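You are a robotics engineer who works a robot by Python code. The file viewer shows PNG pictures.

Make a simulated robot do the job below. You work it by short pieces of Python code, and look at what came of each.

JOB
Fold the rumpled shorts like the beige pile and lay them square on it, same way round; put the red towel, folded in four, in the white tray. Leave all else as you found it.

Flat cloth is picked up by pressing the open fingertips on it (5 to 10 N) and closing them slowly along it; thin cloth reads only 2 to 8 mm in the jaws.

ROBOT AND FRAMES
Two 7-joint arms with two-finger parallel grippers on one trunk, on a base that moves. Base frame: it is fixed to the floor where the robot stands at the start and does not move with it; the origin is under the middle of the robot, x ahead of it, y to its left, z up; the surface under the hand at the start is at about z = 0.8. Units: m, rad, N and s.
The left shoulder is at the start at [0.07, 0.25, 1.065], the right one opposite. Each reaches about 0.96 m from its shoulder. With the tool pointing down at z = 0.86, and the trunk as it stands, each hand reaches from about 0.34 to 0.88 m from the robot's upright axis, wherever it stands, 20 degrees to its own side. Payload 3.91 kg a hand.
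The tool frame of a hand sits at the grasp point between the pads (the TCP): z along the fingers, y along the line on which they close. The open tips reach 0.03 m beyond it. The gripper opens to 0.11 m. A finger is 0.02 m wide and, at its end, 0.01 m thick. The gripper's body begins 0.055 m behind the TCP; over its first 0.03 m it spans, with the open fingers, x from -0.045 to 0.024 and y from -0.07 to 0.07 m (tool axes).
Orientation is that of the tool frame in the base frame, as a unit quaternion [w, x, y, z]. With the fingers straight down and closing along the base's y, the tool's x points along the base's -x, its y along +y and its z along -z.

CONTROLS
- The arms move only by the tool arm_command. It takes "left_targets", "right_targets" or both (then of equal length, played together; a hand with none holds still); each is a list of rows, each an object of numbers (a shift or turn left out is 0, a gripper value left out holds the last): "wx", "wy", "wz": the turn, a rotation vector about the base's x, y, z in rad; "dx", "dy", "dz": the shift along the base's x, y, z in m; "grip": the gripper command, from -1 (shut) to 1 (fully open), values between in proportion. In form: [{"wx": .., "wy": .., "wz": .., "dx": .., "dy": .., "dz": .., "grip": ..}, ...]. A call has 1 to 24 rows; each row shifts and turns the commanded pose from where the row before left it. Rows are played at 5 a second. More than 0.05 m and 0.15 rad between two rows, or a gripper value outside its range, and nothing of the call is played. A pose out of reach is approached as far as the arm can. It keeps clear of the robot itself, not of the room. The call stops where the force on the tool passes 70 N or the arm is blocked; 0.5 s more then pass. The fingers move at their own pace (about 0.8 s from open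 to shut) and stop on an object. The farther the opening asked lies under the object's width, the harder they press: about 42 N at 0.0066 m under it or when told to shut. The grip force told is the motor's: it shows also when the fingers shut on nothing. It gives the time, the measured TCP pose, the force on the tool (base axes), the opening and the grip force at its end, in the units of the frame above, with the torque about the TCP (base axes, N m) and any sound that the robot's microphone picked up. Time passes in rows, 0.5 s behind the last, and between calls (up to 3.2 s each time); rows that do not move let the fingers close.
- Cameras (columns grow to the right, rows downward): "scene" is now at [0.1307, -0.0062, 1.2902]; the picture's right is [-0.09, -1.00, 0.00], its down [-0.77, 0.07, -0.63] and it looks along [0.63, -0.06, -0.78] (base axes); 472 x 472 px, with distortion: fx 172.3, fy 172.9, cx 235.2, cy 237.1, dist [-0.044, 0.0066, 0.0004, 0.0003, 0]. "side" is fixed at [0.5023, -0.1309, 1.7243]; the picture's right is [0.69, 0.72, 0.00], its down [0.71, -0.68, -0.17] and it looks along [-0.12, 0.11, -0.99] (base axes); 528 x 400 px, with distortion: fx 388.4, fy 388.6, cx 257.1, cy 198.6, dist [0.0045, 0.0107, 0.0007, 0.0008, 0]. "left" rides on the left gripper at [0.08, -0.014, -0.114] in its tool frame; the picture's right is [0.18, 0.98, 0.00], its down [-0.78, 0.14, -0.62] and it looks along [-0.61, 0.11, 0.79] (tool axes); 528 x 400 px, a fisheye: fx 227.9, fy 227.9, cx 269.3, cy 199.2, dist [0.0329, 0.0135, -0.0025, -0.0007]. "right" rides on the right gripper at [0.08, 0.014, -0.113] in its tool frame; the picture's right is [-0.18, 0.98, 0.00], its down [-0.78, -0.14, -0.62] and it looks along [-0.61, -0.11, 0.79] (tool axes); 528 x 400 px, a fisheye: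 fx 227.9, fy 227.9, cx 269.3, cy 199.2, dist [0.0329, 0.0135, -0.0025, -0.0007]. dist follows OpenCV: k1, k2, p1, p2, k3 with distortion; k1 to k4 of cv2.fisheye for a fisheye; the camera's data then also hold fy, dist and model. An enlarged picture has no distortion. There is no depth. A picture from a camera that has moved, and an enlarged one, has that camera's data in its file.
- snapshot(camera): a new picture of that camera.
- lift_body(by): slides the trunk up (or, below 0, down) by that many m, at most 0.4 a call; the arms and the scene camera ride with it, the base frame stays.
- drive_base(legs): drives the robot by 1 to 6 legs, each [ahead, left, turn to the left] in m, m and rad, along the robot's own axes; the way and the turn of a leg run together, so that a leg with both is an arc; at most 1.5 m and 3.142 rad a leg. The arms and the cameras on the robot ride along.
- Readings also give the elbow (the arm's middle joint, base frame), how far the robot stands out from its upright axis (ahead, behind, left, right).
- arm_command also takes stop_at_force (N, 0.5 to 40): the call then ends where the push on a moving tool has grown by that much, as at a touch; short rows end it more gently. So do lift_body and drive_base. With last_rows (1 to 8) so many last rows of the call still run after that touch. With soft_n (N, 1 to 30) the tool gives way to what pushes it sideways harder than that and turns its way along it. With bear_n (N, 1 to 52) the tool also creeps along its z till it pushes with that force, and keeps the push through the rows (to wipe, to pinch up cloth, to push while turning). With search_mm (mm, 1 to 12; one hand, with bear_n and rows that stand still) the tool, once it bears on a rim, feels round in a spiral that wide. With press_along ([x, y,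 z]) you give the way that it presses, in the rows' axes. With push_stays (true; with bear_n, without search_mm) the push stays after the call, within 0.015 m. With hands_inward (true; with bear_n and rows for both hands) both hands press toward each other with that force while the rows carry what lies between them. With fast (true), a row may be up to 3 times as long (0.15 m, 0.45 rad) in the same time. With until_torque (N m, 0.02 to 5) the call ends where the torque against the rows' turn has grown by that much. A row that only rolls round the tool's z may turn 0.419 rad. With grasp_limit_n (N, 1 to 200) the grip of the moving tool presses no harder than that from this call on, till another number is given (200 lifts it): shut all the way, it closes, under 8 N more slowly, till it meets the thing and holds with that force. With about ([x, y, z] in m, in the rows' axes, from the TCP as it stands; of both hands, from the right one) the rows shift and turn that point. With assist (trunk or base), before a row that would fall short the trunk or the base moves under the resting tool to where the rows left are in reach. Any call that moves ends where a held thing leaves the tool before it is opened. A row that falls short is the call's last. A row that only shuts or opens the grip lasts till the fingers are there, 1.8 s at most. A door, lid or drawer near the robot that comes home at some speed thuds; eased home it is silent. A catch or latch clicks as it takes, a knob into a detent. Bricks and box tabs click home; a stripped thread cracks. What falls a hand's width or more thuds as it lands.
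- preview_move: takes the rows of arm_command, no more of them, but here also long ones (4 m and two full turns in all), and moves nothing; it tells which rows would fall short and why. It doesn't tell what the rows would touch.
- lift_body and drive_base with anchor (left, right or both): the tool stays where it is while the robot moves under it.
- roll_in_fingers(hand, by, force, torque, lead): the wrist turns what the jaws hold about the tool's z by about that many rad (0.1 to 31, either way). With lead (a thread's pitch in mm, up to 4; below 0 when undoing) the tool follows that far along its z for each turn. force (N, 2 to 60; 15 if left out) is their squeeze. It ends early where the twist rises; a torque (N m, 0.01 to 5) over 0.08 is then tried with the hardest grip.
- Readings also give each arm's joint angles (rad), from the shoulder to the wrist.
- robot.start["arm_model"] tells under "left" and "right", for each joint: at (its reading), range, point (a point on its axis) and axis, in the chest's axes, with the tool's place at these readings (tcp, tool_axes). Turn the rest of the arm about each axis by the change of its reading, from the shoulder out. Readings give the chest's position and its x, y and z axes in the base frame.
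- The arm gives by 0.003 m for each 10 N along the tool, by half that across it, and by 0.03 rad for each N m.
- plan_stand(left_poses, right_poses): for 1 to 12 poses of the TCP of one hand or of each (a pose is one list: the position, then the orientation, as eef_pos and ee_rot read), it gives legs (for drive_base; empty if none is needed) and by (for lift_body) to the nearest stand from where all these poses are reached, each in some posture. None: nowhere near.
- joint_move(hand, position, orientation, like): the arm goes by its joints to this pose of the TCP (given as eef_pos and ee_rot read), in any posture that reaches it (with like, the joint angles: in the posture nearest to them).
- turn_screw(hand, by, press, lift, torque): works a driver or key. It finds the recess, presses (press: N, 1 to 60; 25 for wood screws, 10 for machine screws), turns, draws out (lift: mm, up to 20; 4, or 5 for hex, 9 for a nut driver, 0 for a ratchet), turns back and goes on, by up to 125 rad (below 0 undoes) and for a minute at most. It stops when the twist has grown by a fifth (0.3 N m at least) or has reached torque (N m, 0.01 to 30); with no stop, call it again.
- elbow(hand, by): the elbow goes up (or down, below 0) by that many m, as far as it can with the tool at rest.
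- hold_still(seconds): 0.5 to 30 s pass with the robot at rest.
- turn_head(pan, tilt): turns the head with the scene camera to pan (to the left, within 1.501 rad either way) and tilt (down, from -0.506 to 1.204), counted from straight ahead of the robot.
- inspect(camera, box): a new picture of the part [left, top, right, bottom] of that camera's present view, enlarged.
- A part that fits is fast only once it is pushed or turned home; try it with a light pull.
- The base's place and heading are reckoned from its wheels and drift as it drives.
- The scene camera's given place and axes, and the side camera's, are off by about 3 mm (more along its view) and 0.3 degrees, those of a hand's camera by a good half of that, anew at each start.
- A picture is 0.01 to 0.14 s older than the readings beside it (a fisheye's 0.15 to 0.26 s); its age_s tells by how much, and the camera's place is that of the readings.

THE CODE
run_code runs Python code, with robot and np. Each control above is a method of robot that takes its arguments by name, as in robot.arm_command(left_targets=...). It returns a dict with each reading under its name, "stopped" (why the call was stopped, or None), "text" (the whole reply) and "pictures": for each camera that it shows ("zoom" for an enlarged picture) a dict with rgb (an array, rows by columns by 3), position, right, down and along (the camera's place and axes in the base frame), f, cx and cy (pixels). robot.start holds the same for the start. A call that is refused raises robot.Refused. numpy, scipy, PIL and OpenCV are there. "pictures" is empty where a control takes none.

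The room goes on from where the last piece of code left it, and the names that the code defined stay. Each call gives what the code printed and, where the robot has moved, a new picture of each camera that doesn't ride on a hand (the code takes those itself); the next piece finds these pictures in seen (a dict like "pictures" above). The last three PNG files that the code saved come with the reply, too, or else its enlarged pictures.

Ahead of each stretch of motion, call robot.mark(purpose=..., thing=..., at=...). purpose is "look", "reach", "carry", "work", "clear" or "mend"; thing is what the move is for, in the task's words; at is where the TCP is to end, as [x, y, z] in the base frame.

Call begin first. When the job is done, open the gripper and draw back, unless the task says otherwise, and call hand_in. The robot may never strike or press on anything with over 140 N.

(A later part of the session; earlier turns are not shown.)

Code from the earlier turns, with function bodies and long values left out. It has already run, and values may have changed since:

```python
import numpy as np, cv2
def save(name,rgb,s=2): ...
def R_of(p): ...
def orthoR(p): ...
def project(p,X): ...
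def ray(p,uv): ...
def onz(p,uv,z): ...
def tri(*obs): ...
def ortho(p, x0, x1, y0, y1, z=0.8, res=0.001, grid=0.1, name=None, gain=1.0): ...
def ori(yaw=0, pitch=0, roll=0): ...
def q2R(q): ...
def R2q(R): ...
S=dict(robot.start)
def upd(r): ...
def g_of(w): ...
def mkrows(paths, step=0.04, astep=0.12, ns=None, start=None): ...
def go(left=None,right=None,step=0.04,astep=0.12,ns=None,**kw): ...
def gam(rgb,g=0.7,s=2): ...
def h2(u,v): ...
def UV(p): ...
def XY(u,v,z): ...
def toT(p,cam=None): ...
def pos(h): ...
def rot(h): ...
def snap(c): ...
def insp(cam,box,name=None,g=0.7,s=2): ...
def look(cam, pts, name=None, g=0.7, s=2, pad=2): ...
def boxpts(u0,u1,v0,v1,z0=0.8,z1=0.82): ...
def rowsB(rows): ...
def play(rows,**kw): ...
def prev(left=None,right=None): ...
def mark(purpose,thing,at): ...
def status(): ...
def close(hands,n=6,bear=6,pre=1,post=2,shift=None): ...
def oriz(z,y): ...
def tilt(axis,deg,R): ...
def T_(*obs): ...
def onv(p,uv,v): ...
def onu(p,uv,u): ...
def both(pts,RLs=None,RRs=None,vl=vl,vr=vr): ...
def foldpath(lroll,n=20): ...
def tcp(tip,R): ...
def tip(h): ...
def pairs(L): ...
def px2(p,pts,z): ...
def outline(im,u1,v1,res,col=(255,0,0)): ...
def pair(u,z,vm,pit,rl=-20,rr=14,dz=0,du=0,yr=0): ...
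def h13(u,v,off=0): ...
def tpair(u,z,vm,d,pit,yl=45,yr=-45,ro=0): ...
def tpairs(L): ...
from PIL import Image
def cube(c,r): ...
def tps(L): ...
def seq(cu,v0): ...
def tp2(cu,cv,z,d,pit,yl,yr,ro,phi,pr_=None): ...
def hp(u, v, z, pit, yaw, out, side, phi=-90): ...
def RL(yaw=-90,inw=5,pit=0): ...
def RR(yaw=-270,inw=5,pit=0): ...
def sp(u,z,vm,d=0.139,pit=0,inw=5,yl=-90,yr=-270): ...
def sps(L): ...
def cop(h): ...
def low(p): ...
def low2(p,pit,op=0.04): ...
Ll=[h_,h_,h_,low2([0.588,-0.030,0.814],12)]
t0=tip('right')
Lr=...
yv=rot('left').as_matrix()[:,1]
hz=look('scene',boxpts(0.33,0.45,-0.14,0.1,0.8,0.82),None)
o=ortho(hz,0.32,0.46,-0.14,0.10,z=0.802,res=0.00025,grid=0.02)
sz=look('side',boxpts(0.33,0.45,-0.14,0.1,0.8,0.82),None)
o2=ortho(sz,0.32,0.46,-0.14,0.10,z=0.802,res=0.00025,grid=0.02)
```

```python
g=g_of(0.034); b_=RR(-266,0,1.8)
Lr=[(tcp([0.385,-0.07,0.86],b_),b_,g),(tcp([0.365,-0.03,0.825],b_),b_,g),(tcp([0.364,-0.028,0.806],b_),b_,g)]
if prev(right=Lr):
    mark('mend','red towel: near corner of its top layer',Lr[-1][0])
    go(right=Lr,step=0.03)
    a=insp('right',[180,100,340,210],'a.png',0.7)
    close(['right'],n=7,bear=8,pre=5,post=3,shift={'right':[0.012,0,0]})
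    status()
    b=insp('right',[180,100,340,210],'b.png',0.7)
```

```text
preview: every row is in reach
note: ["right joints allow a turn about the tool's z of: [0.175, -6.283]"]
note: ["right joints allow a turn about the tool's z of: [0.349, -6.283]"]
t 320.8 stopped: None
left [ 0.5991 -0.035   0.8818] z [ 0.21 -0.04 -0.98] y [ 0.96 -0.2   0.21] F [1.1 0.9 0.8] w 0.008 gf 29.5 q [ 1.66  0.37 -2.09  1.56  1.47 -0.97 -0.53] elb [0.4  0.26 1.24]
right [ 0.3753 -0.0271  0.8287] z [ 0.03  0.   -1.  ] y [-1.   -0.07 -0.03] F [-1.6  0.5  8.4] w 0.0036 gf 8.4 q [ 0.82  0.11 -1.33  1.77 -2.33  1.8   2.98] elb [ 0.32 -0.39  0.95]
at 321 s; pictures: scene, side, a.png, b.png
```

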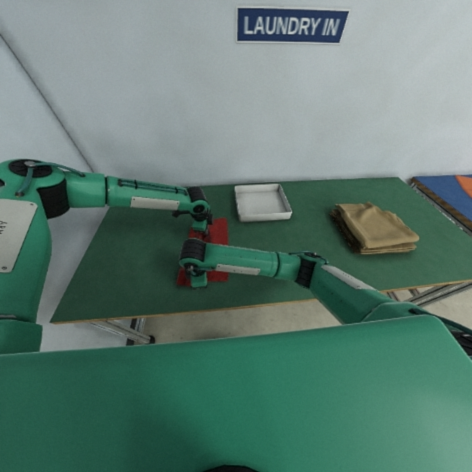

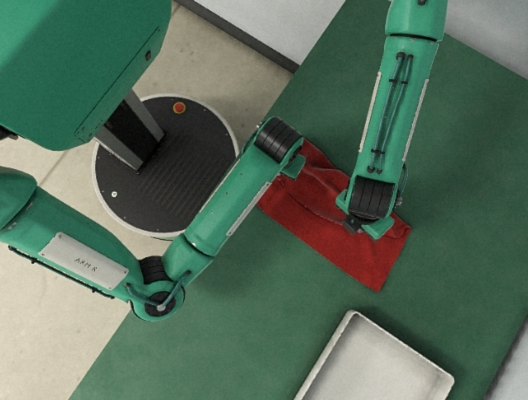

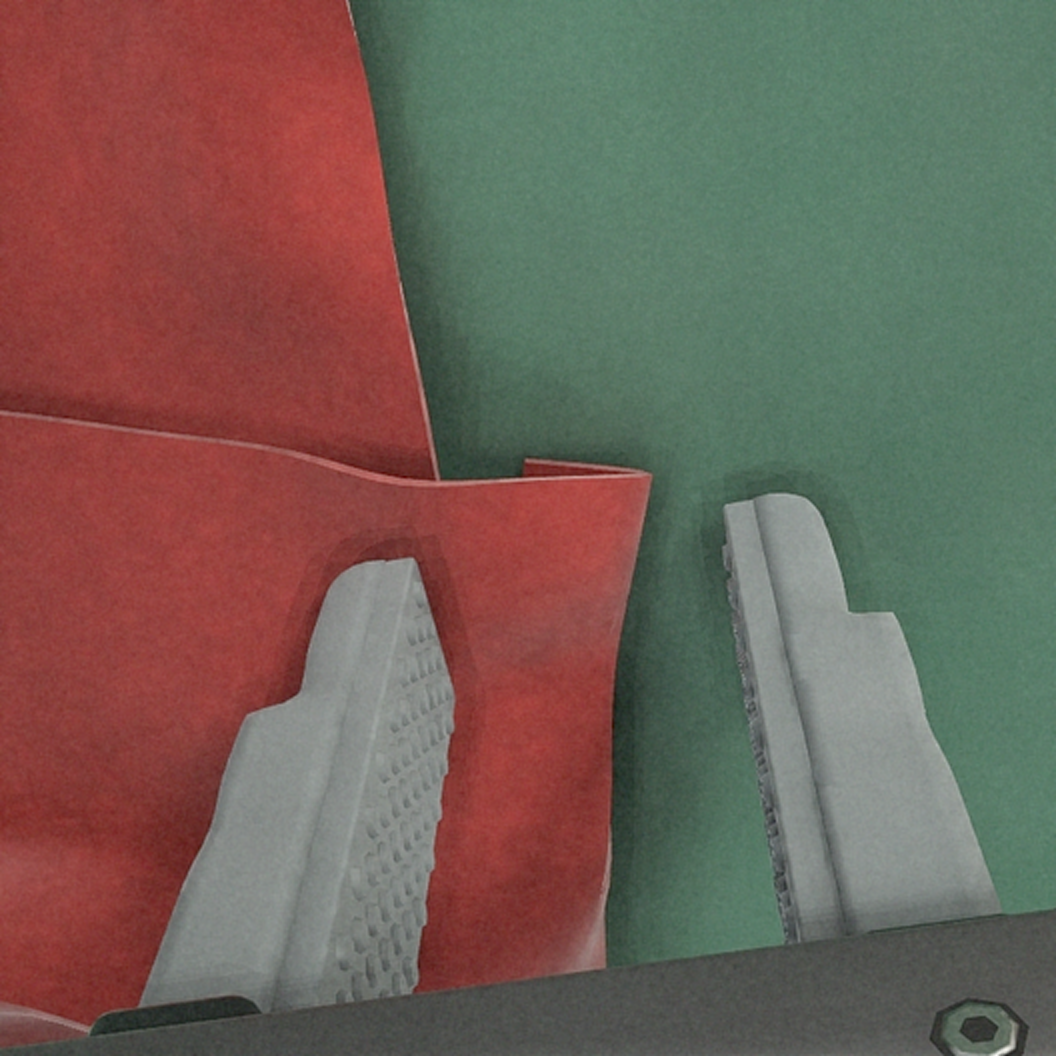

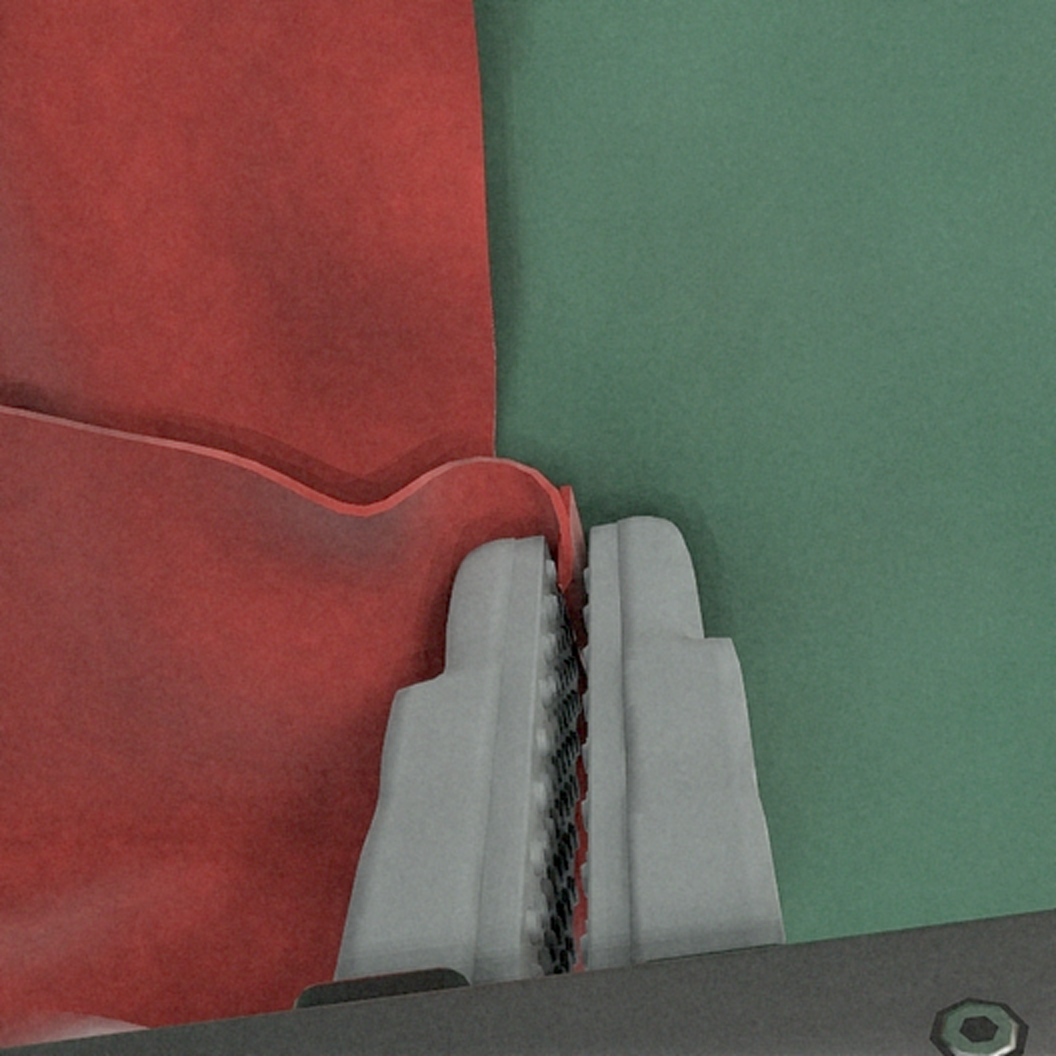

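```python
def RZ(yaw,roll=0,pit=0): # tilt about table axes: roll>0 fingers point left, pit>0 ahead
    return tilt([0,1,0],-pit,tilt([1,0,0],roll,ori(yaw)))
def P(p,R,g=None): return (tcp(p,R),R,g)
Ll=[P([0.62,-0.045,0.865],RZ(-125,0,6)),P([0.635,-0.065,0.872],RZ(-165,0,0)),P([0.643,-0.085,0.865],RZ(-190,0,0))]
Lr=[P([0.382,-0.034,0.83],RZ(-266,0,2)),P([0.39,-0.06,0.85],RZ(-266,0,4)),P([0.397,-0.085,0.85],RZ(-266,0,6))]
ok=prev(left=Ll,right=Lr)
if ok:
    mark('work','red towel: lay its top layer straight on the lower one',Ll[-1][0])
    go(left=Ll,right=Lr,step=0.015,astep=0.12)
    status()
    sz=look('side',boxpts(0.33,0.74,-0.16,0.1,0.8,0.86),'b.png',0.7)
    hz=look('scene',boxpts(0.33,0.74,-0.16,0.1,0.8,0.86),'a.png',0.6)
    pl=snap('left'); pr=snap('right')
    Image.fromarray(np.vstack([gam(pl['rgb'],0.7,1.5),gam(pr['rgb'],0.7,1.5)])).save('c.png')
```

```text
preview: every row is in reach
note: ["left joints allow a turn about the tool's z of: [0.524, -5.585]", "right joints allow a turn about the tool's z of: [0.175, -6.283]"]
t 324.2 stopped: None
left [ 0.6432 -0.0857  0.8951] z [ 0. -0. -1.] y [-0.17 -0.99  0.  ] F [1.5 1.3 0.8] w 0.0078 gf 28.8 q [ 1.57  0.18 -1.94  1.16  1.72 -1.23 -2.35] elb [0.42 0.19 1.21]
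right [ 0.3946 -0.0856  0.8759] z [ 0.1  -0.01 -0.99] y [-0.99 -0.07 -0.1 ] F [ 0.6  1.1 -0.9] w 0.0028 gf 4.8 q [ 0.87  0.23 -1.27  1.93 -2.3   1.87  2.96] elb [ 0.33 -0.44  0.97]
at 324 s; pictures: scene, side, b.png, a.png, c.png
```

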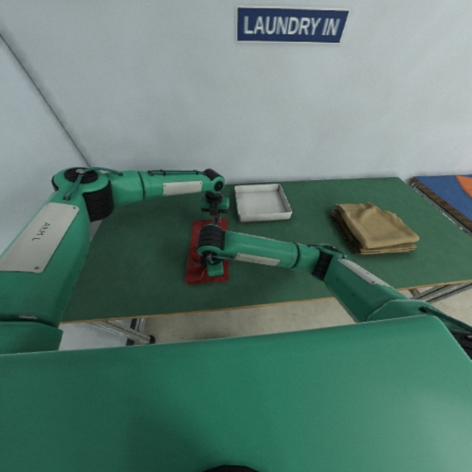

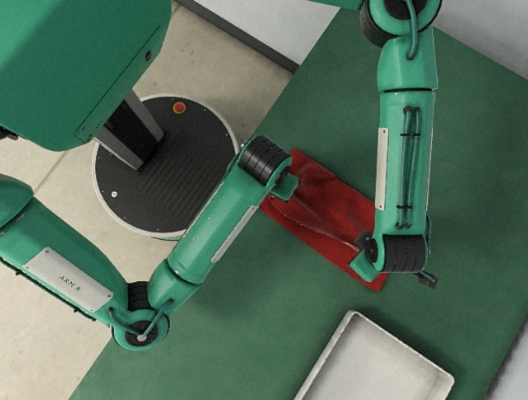

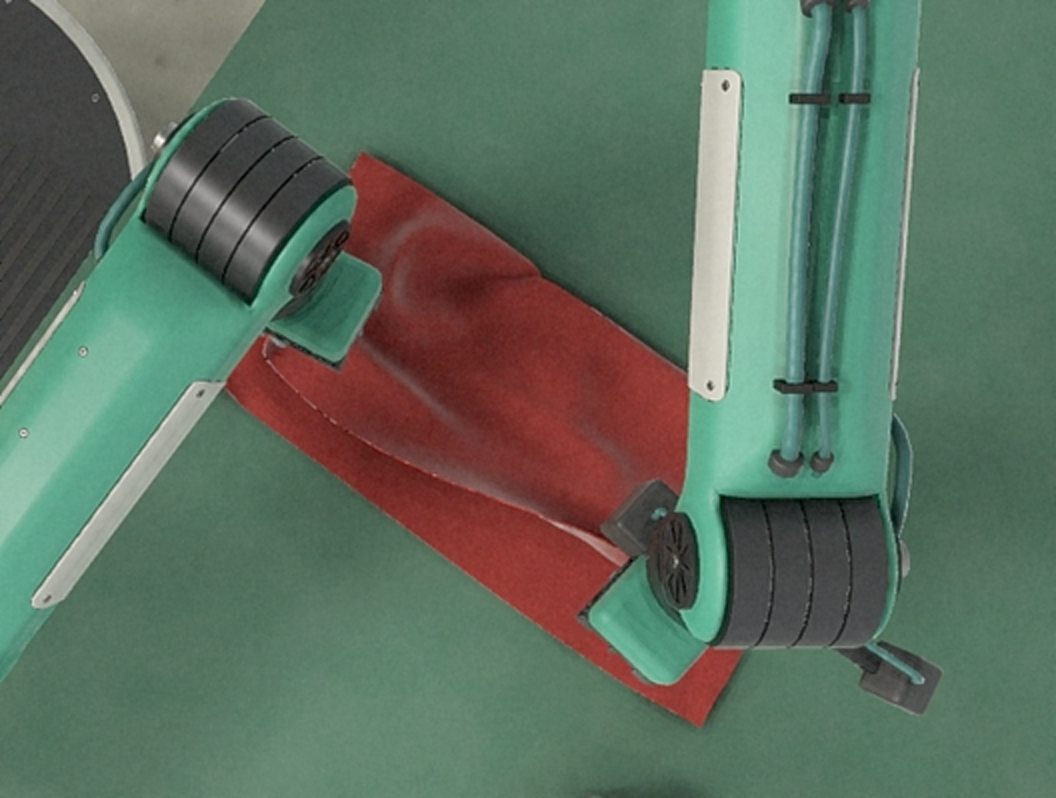

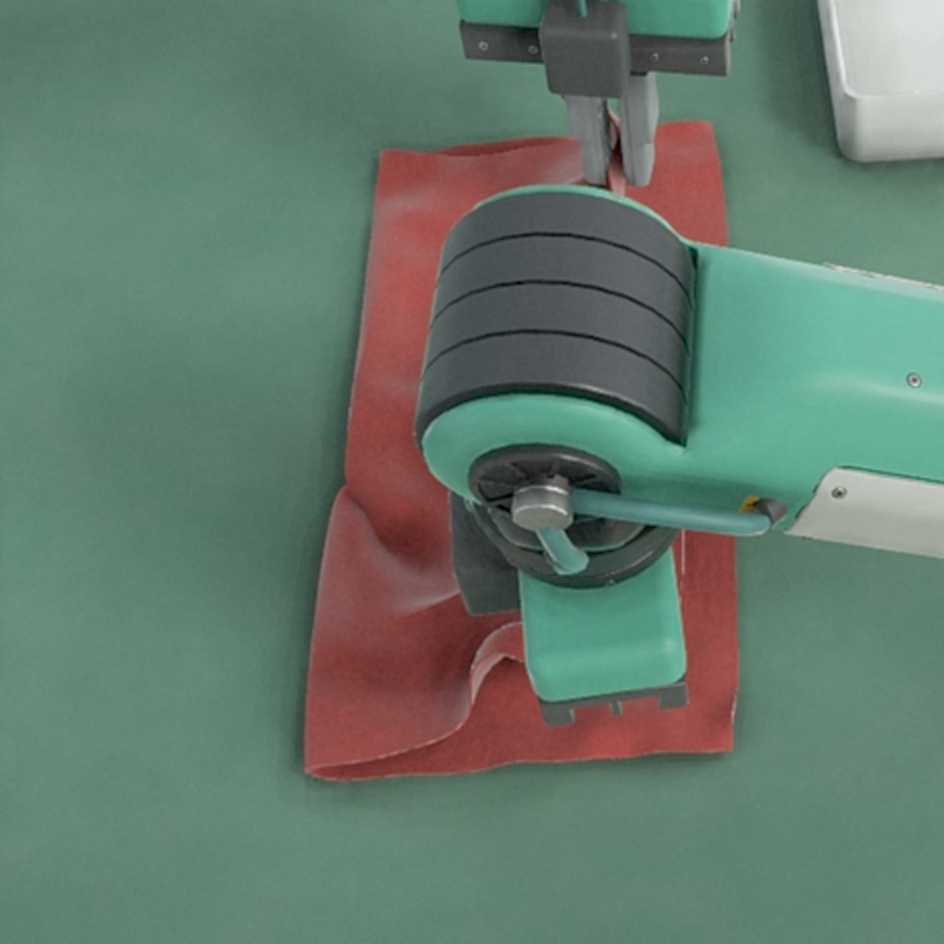

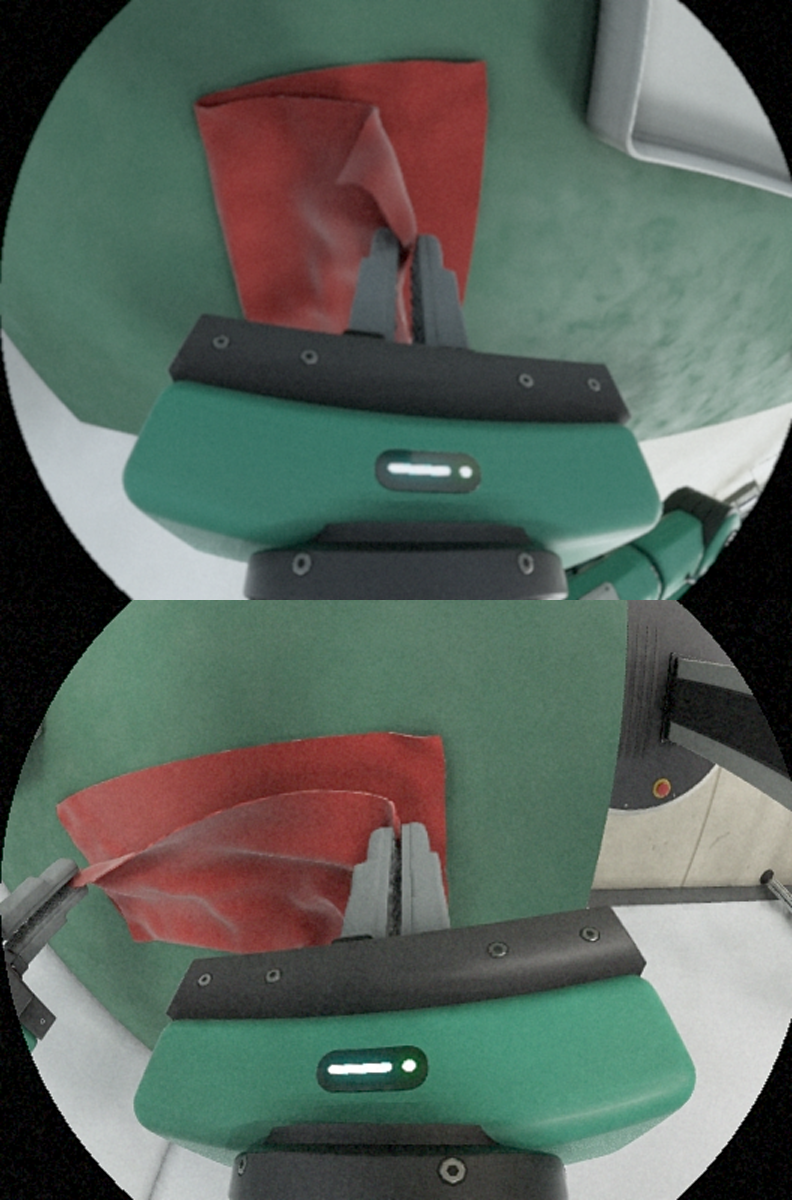

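```python
print('T far',onz(pl,[(486/1.5,62/1.5),(195/1.5,103/1.5)],0.806),onz(sz,[h2(703,727),h2(360,152),h2(228,388)],0.802),'T near',onz(pr,[(442/1.5,137/1.5)],0.799),onz(hz,[h2(731,750),h2(305,772)],0.803))
Ll=[P([0.645,-0.093,0.862],RZ(-190,25,0)),P([0.647,-0.10,0.85],RZ(-190,45,0))]
Lr=[P([0.398,-0.095,0.845],RZ(-266,0,8)),P([0.399,-0.105,0.835],RZ(-266,0,10))]
ok=prev(left=Ll,right=Lr)
```

```text
T far [[ 0.73099516 -0.12846542  0.806     ]
 [ 0.71711513  0.04340523  0.806     ]] [[ 0.73118838 -0.1308821   0.802     ]
 [ 0.37786678  0.04749222  0.802     ]
 [ 0.39235154 -0.11989608  0.802     ]] T near [[ 0.37658182 -0.12801436  0.799     ]] [[ 0.37897373 -0.11985754  0.803     ]
 [ 0.38511442  0.04727987  0.803     ]]
preview: every row is in reach
at 324 s; pictures: scene, side
```

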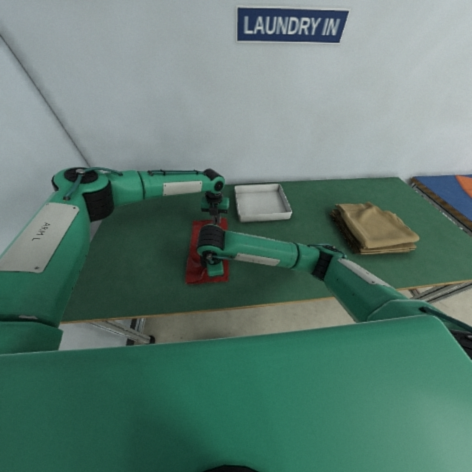

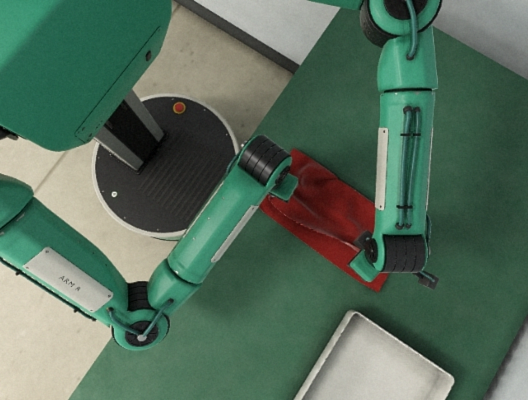

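```python
go(left=Ll,right=Lr,step=0.015,astep=0.12)
status()
hz=look('scene',boxpts(0.33,0.74,-0.16,0.1,0.8,0.86),'a.png',0.6)
pl=snap('left'); pr=snap('right')
Image.fromarray(np.vstack([gam(pl['rgb'],0.7,1.5),gam(pr['rgb'],0.7,1.5)])).save('c.png')
```

```text
note: ["left joints allow a turn about the tool's z of: [0.349, -5.411]", "right joints allow a turn about the tool's z of: [0.175, -6.283]"]
t 326.8 stopped: None
left [ 0.6477 -0.1206  0.8706] z [-0.    0.71 -0.71] y [-0.18 -0.7  -0.7 ] F [1.2 0.8 0.5] w 0.008 gf 29.1 q [ 1.39 -0.37 -2.17  0.43  1.45 -1.77 -2.49] elb [ 0.38 -0.02  1.13]
right [ 0.3928 -0.1046  0.8647] z [ 0.17  0.01 -0.98] y [-0.98 -0.07 -0.17] F [ 0.7  1.2 -1.1] w 0.0028 gf 4.3 q [ 0.86  0.29 -1.3   2.   -2.38  1.83  2.97] elb [ 0.32 -0.46  0.96]
at 327 s; pictures: scene, side, a.png, c.png
```

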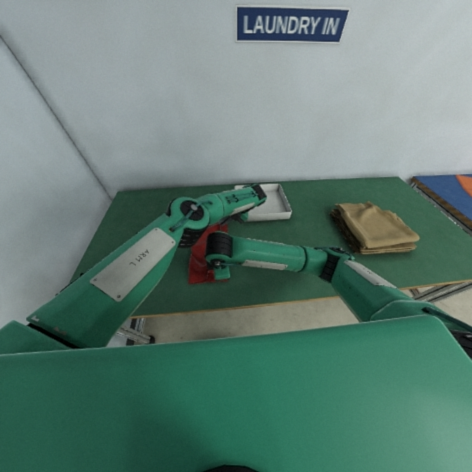

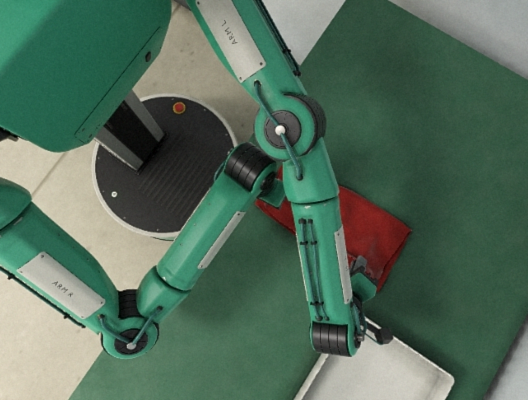

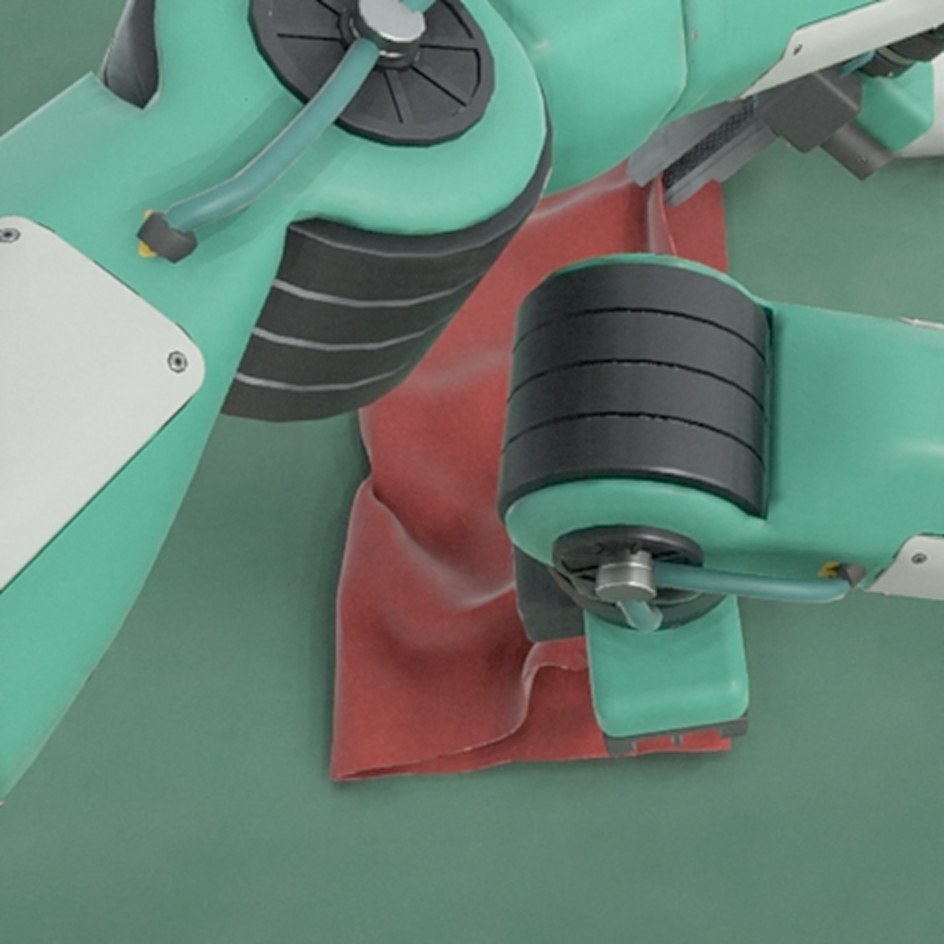

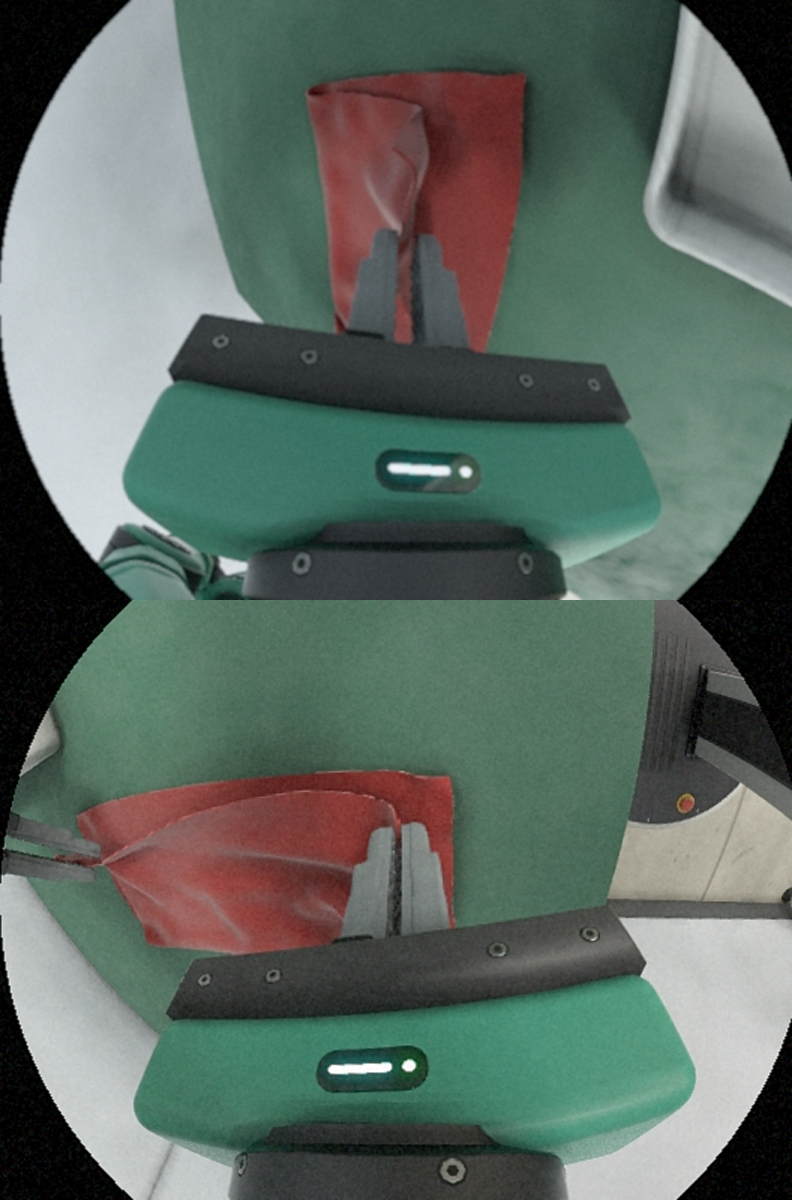

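```python
Ll=[P([0.652,-0.108,0.835],RZ(-190,22,0)),P([0.657,-0.122,0.813],RZ(-190,8,0))]
Lr=[P([0.397,-0.108,0.822],RZ(-266,0,10)),P([0.394,-0.114,0.806],RZ(-266,0,10))]
if prev(left=Ll,right=Lr):
    go(left=Ll,right=Lr,step=0.015,astep=0.12)
    status()
    hz=look('scene',boxpts(0.33,0.74,-0.16,0.1,0.8,0.86),'a.png',0.6)
    pl=snap('left'); pr=snap('right')
    Image.fromarray(np.vstack([gam(pl['rgb'],0.7,1.5),gam(pr['rgb'],0.7,1.5)])).save('c.png')
    b=insp('left',[140,10,380,200],'b.png',0.65)
```

```text
preview: every row is in reach
note: ["left joints allow a turn about the tool's z of: [0.524, -5.411]", "right joints allow a turn about the tool's z of: [0.524, -6.283]"]
t 328.6 stopped: None
left [ 0.6556 -0.1265  0.8439] z [-0.01  0.14 -0.99] y [-0.17 -0.98 -0.14] F [0.7 1.  0.8] w 0.008 gf 29.1 q [ 1.42 -0.01 -1.86  0.87  1.55 -1.37 -2.39] elb [0.42 0.11 1.15]
right [ 0.3886 -0.1146  0.8352] z [ 0.17 -0.   -0.99] y [-0.98 -0.07 -0.17] F [ 0.8  0.8 -0.7] w 0.0028 gf 4.9 q [ 0.82  0.32 -1.33  1.98 -2.43  1.78  2.95] elb [ 0.31 -0.47  0.95]
at 329 s; pictures: scene, side, a.png, c.png, b.png
```

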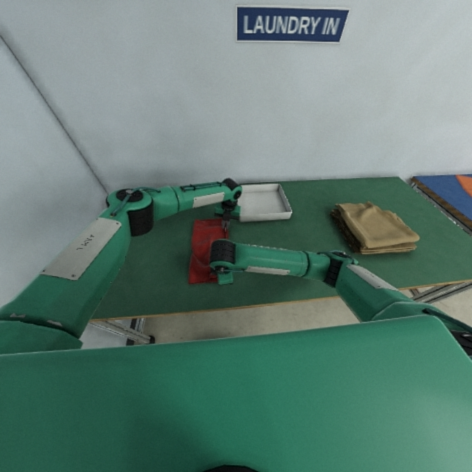

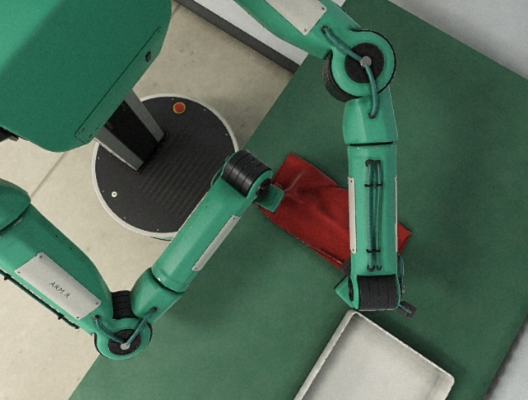

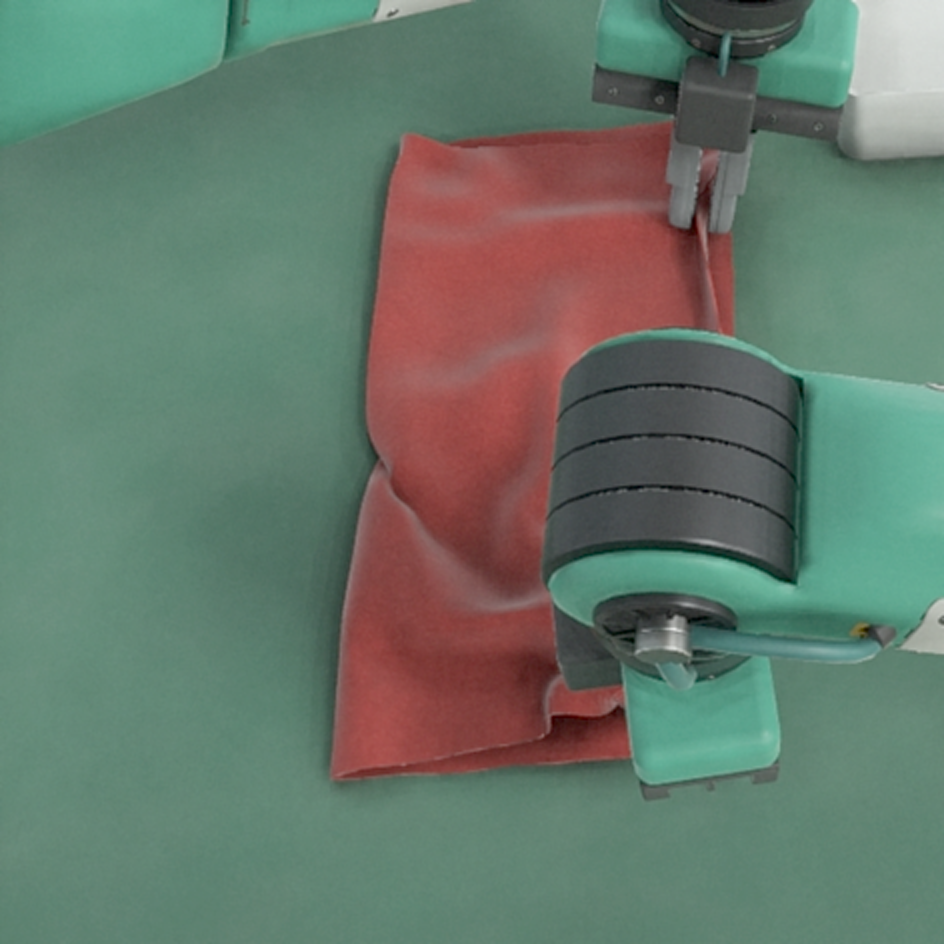

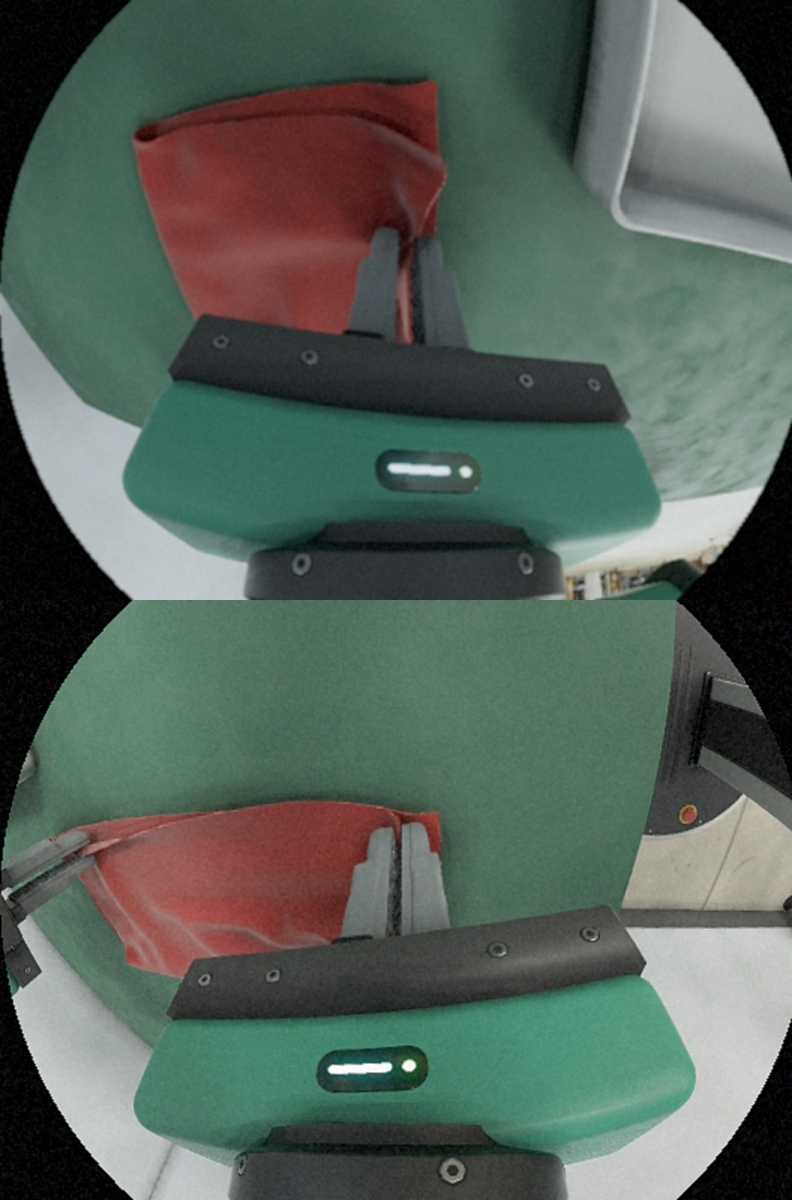

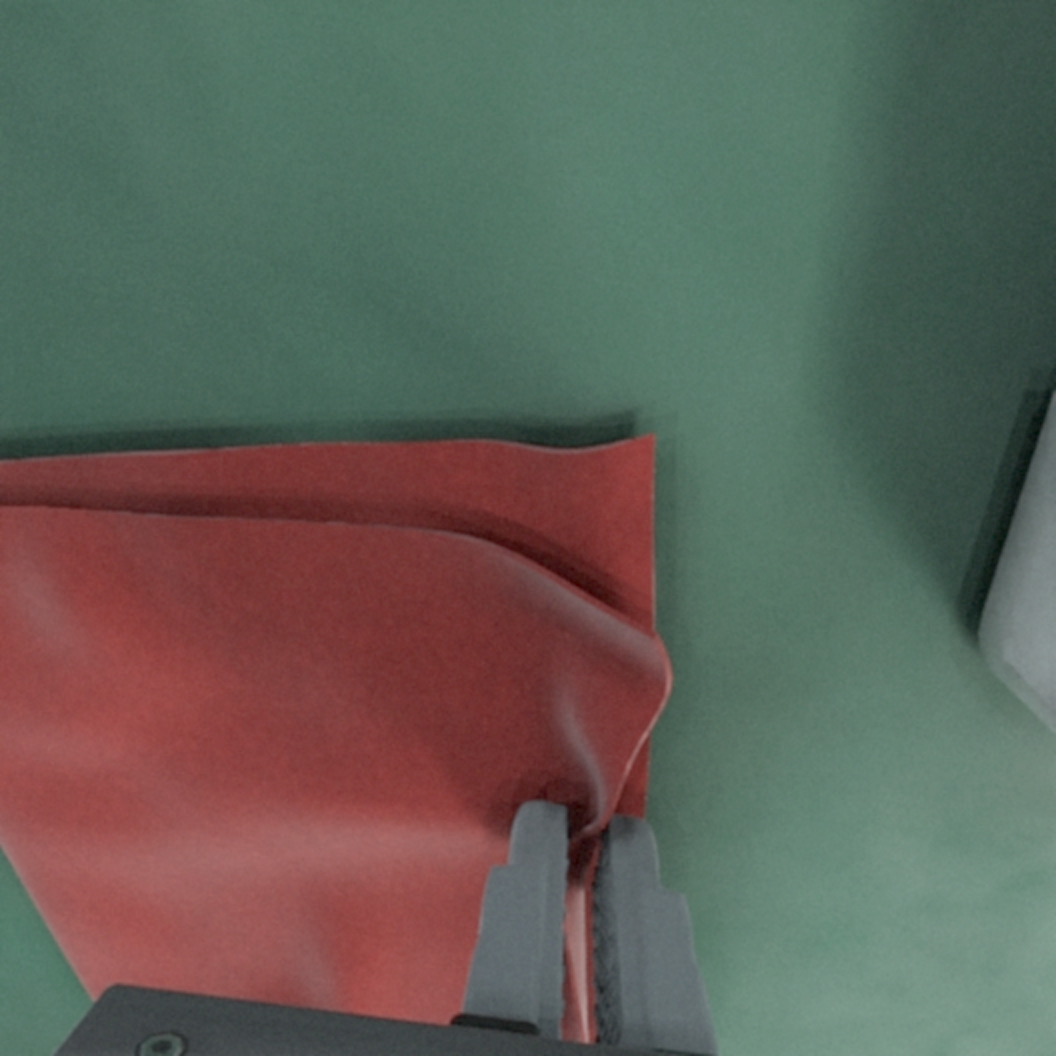

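```python
g=g_of(0.048)
Rl=rot('left'); tl=tip('left'); tr=tip('right')
Ll=[P(tl+[0,-0.003,0],Rl,g_of(0.022)),P(tl+[0,-0.012,0.028],RZ(-188,4,0),g_of(0.03)),P([0.60,-0.03,0.885],RZ(-150,0,0),g),P([0.47,0.04,0.875],RZ(-105,0,2),g),P([0.402,0.028,0.832],RZ(-90,0,2.2),g)]
Rr=rot('right'); Rr2=RZ(-268,0,2.2)
Lr=[P(tr+[-0.003,0,0],Rr,g_of(0.016)),P(tr+[-0.008,0,0.012],RZ(-267,0,8),g_of(0.028)),P([0.39,-0.114,0.826],RZ(-268,0,5),g_of(0.04)),P([0.396,-0.114,0.826],Rr2,g),P([0.397,-0.114,0.826],Rr2,g)]
if prev(left=Ll,right=Lr):
    mark('reach','red towel: near corners of the folded strip',Ll[-1][0])
    go(left=Ll,right=Lr,step=0.04,astep=0.14)
    status()
    hz=look('scene',boxpts(0.33,0.76,-0.16,0.1,0.8,0.84),'a.png',0.6)
    sz=look('side',boxpts(0.36,0.76,-0.16,0.08,0.8,0.84),'b.png',0.7)
    pl=snap('left'); pr=snap('right')
    o1=ortho(pl,0.34,0.48,-0.15,0.08,z=0.805,res=0.00025,grid=0.02)
    o2=ortho(pr,0.34,0.48,-0.15,0.08,z=0.799,res=0.00025,grid=0.02)
    Image.fromarray(gam(np.vstack([o1,o2]),0.65,1)).save('c.png')
```

```text
preview: every row is in reach
note: ["left joints allow a turn about the tool's z of: [2.967, -3.491]", "right joints allow a turn about the tool's z of: [0.175, -6.283]"]
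t 333.5 stopped: None
left [0.402  0.0276 0.8609] z [ 0.04  0.01 -1.  ] y [ 1.   -0.01  0.04] F [0.9 0.8 0.7] w 0.0484 gf 0.1 q [ 1.44  0.69 -1.91  2.1   1.22 -1.27 -0.08] elb [0.34 0.37 1.17]
right [ 0.3955 -0.1129  0.8563] z [ 0.04 -0.   -1.  ] y [-1.   -0.04 -0.04] F [ 0.2  0.7 -0.6] w 0.048 gf 0.0 q [ 0.83  0.3  -1.25  1.93 -2.27  1.84  2.94] elb [ 0.31 -0.47  0.96]
at 333 s; pictures: scene, side, a.png, b.png, c.png
```

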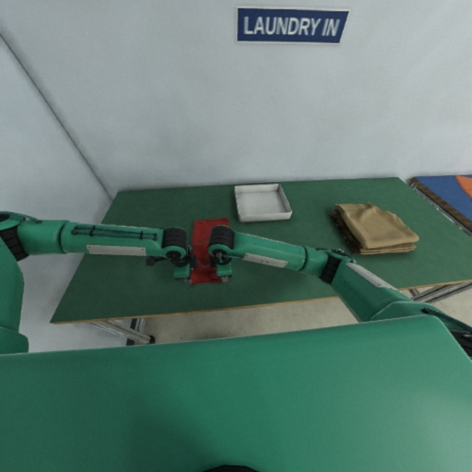

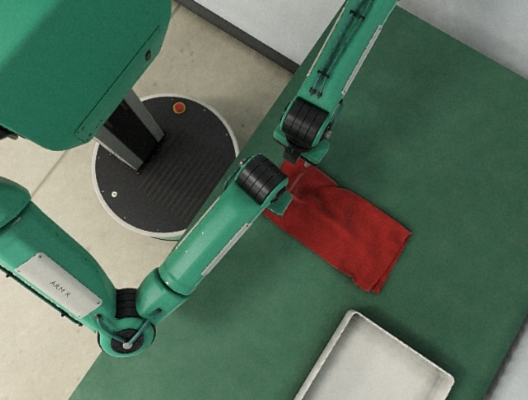

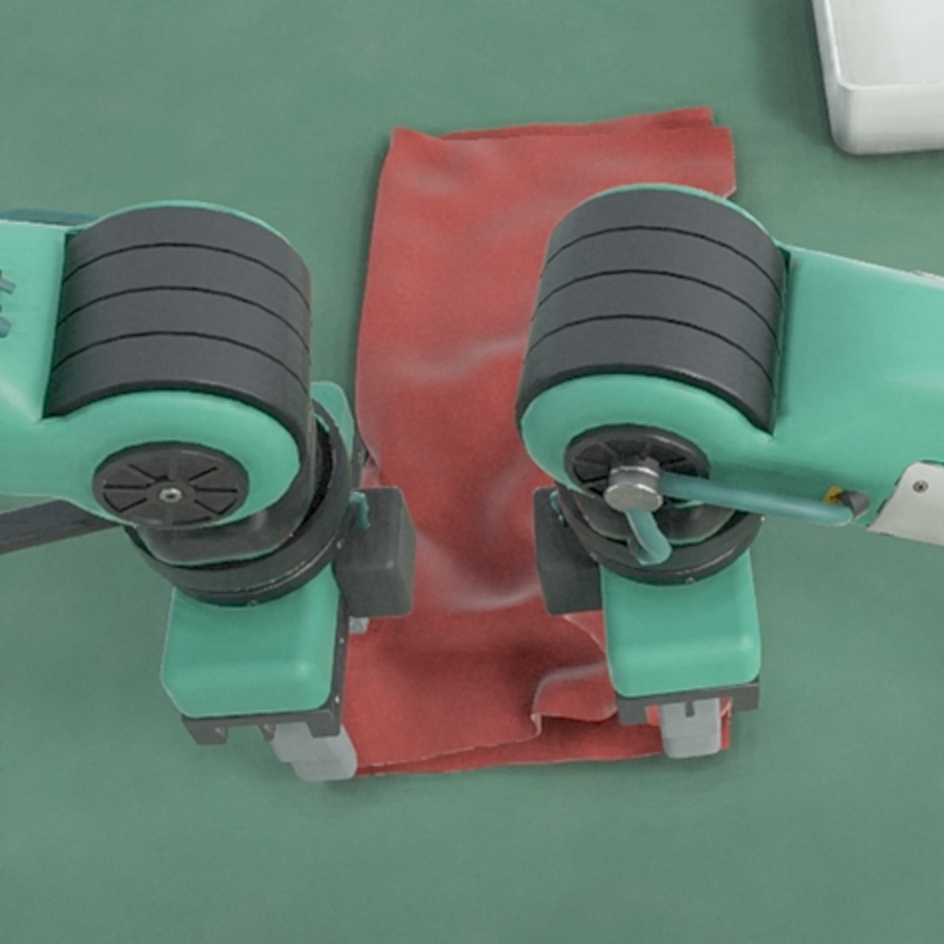

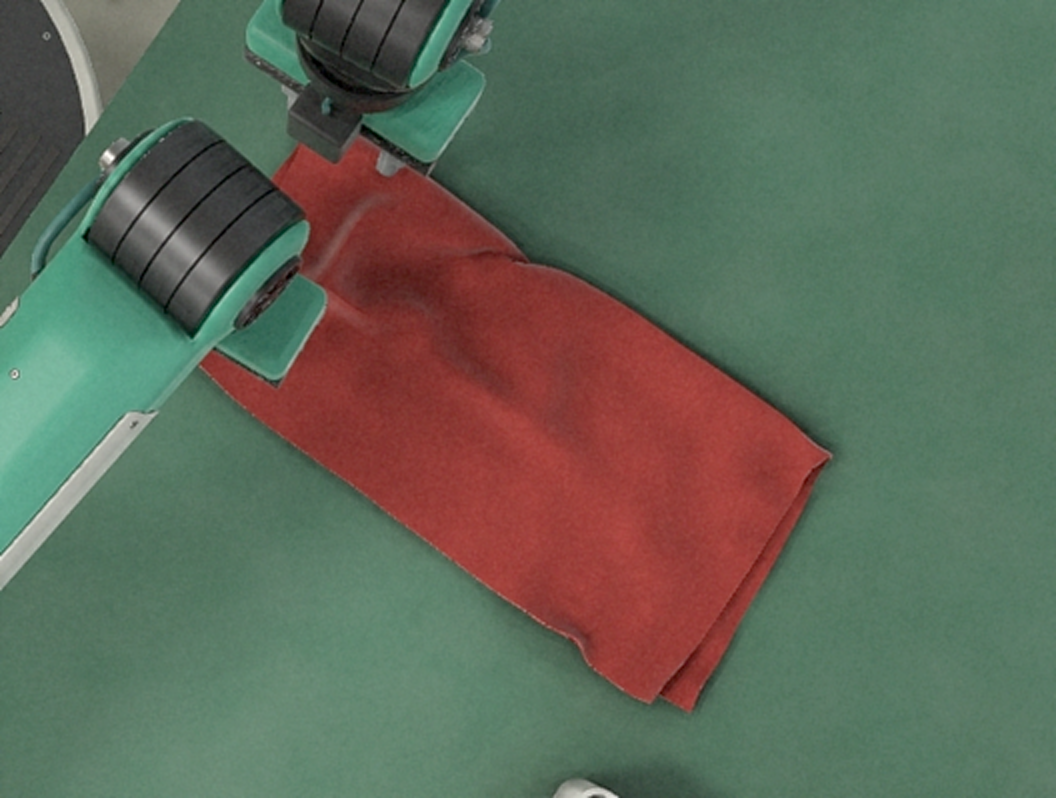

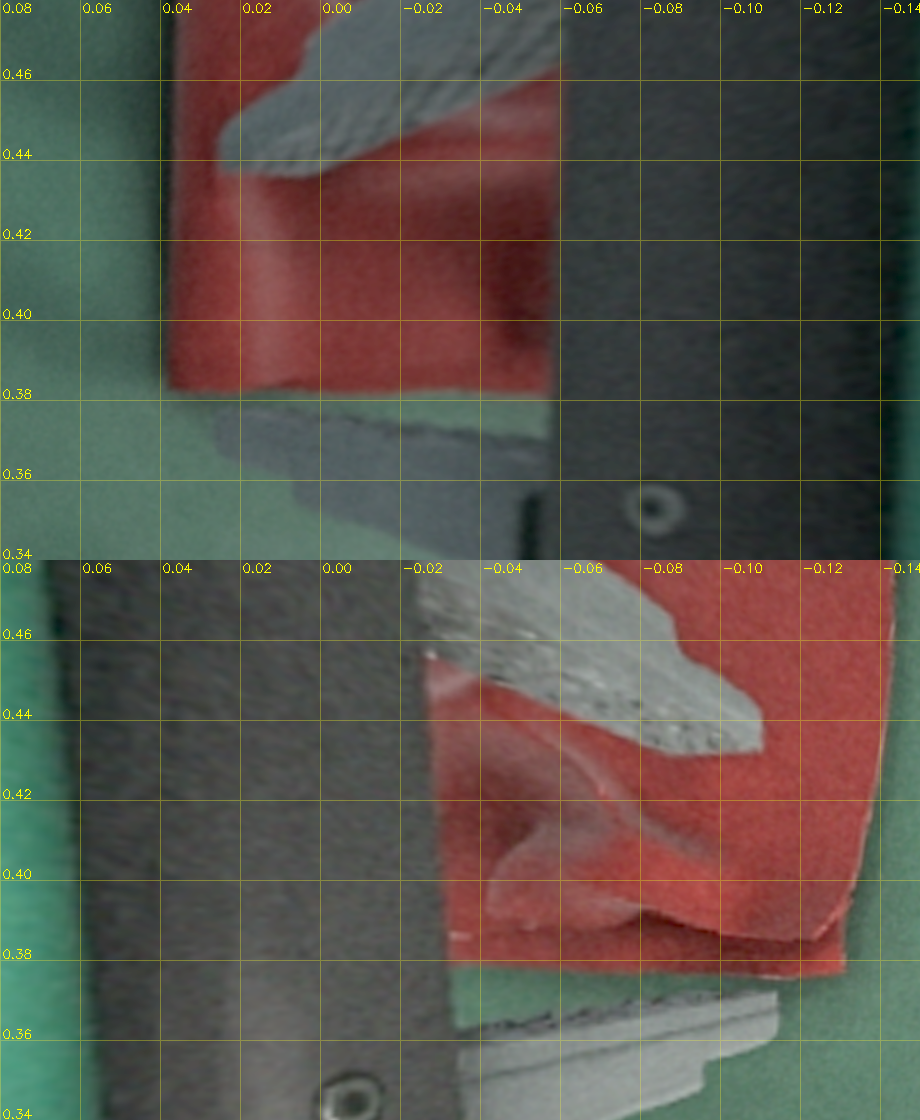

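```python
go(left=[P([0.4025,0.025,0.810],RZ(-90,0,2.2))],right=[P([0.3965,-0.115,0.805],RZ(-268,0,2.2))],step=0.016)
mark('work','red towel: pinch both layers at the near corners',pos('left')+[0.018,0,0])
close(['left','right'],n=10,bear=9,pre=6,post=3,shift={'left':[0.018,0,0],'right':[0.018,0,0]})
status()
a_=insp('left',[190,100,350,210],'a.png',0.7)
b_=insp('right',[200,120,320,210],'b.png',0.7)
hz=look('scene',boxpts(0.36,0.47,-0.14,0.06,0.8,0.85),'c.png',0.6)
```

```text
note: ["left joints allow a turn about the tool's z of: [3.142, -3.665]", "right joints allow a turn about the tool's z of: [0.349, -6.283]"]
note: ["left joints allow a turn about the tool's z of: [2.967, -3.316]", "right joints allow a turn about the tool's z of: [0.349, -6.109]"]
t 338.4 stopped: None
left [0.4201 0.0241 0.8332] z [ 0.04 -0.   -1.  ] y [1.   0.   0.04] F [-1.   0.9 10.6] w 0.004 gf 42.1 q [ 1.4   0.66 -1.91  2.02  1.19 -1.23 -0.12] elb [0.34 0.37 1.15]
right [ 0.4138 -0.115   0.8287] z [ 0.04  0.   -1.  ] y [-1.   -0.04 -0.04] F [-0.3  0.8  7.5] w 0.0044 gf 7.3 q [ 0.82  0.31 -1.26  1.85 -2.3   1.77  2.88] elb [ 0.31 -0.47  0.96]
at 338 s; pictures: scene, side, a.png, b.png, c.png
```

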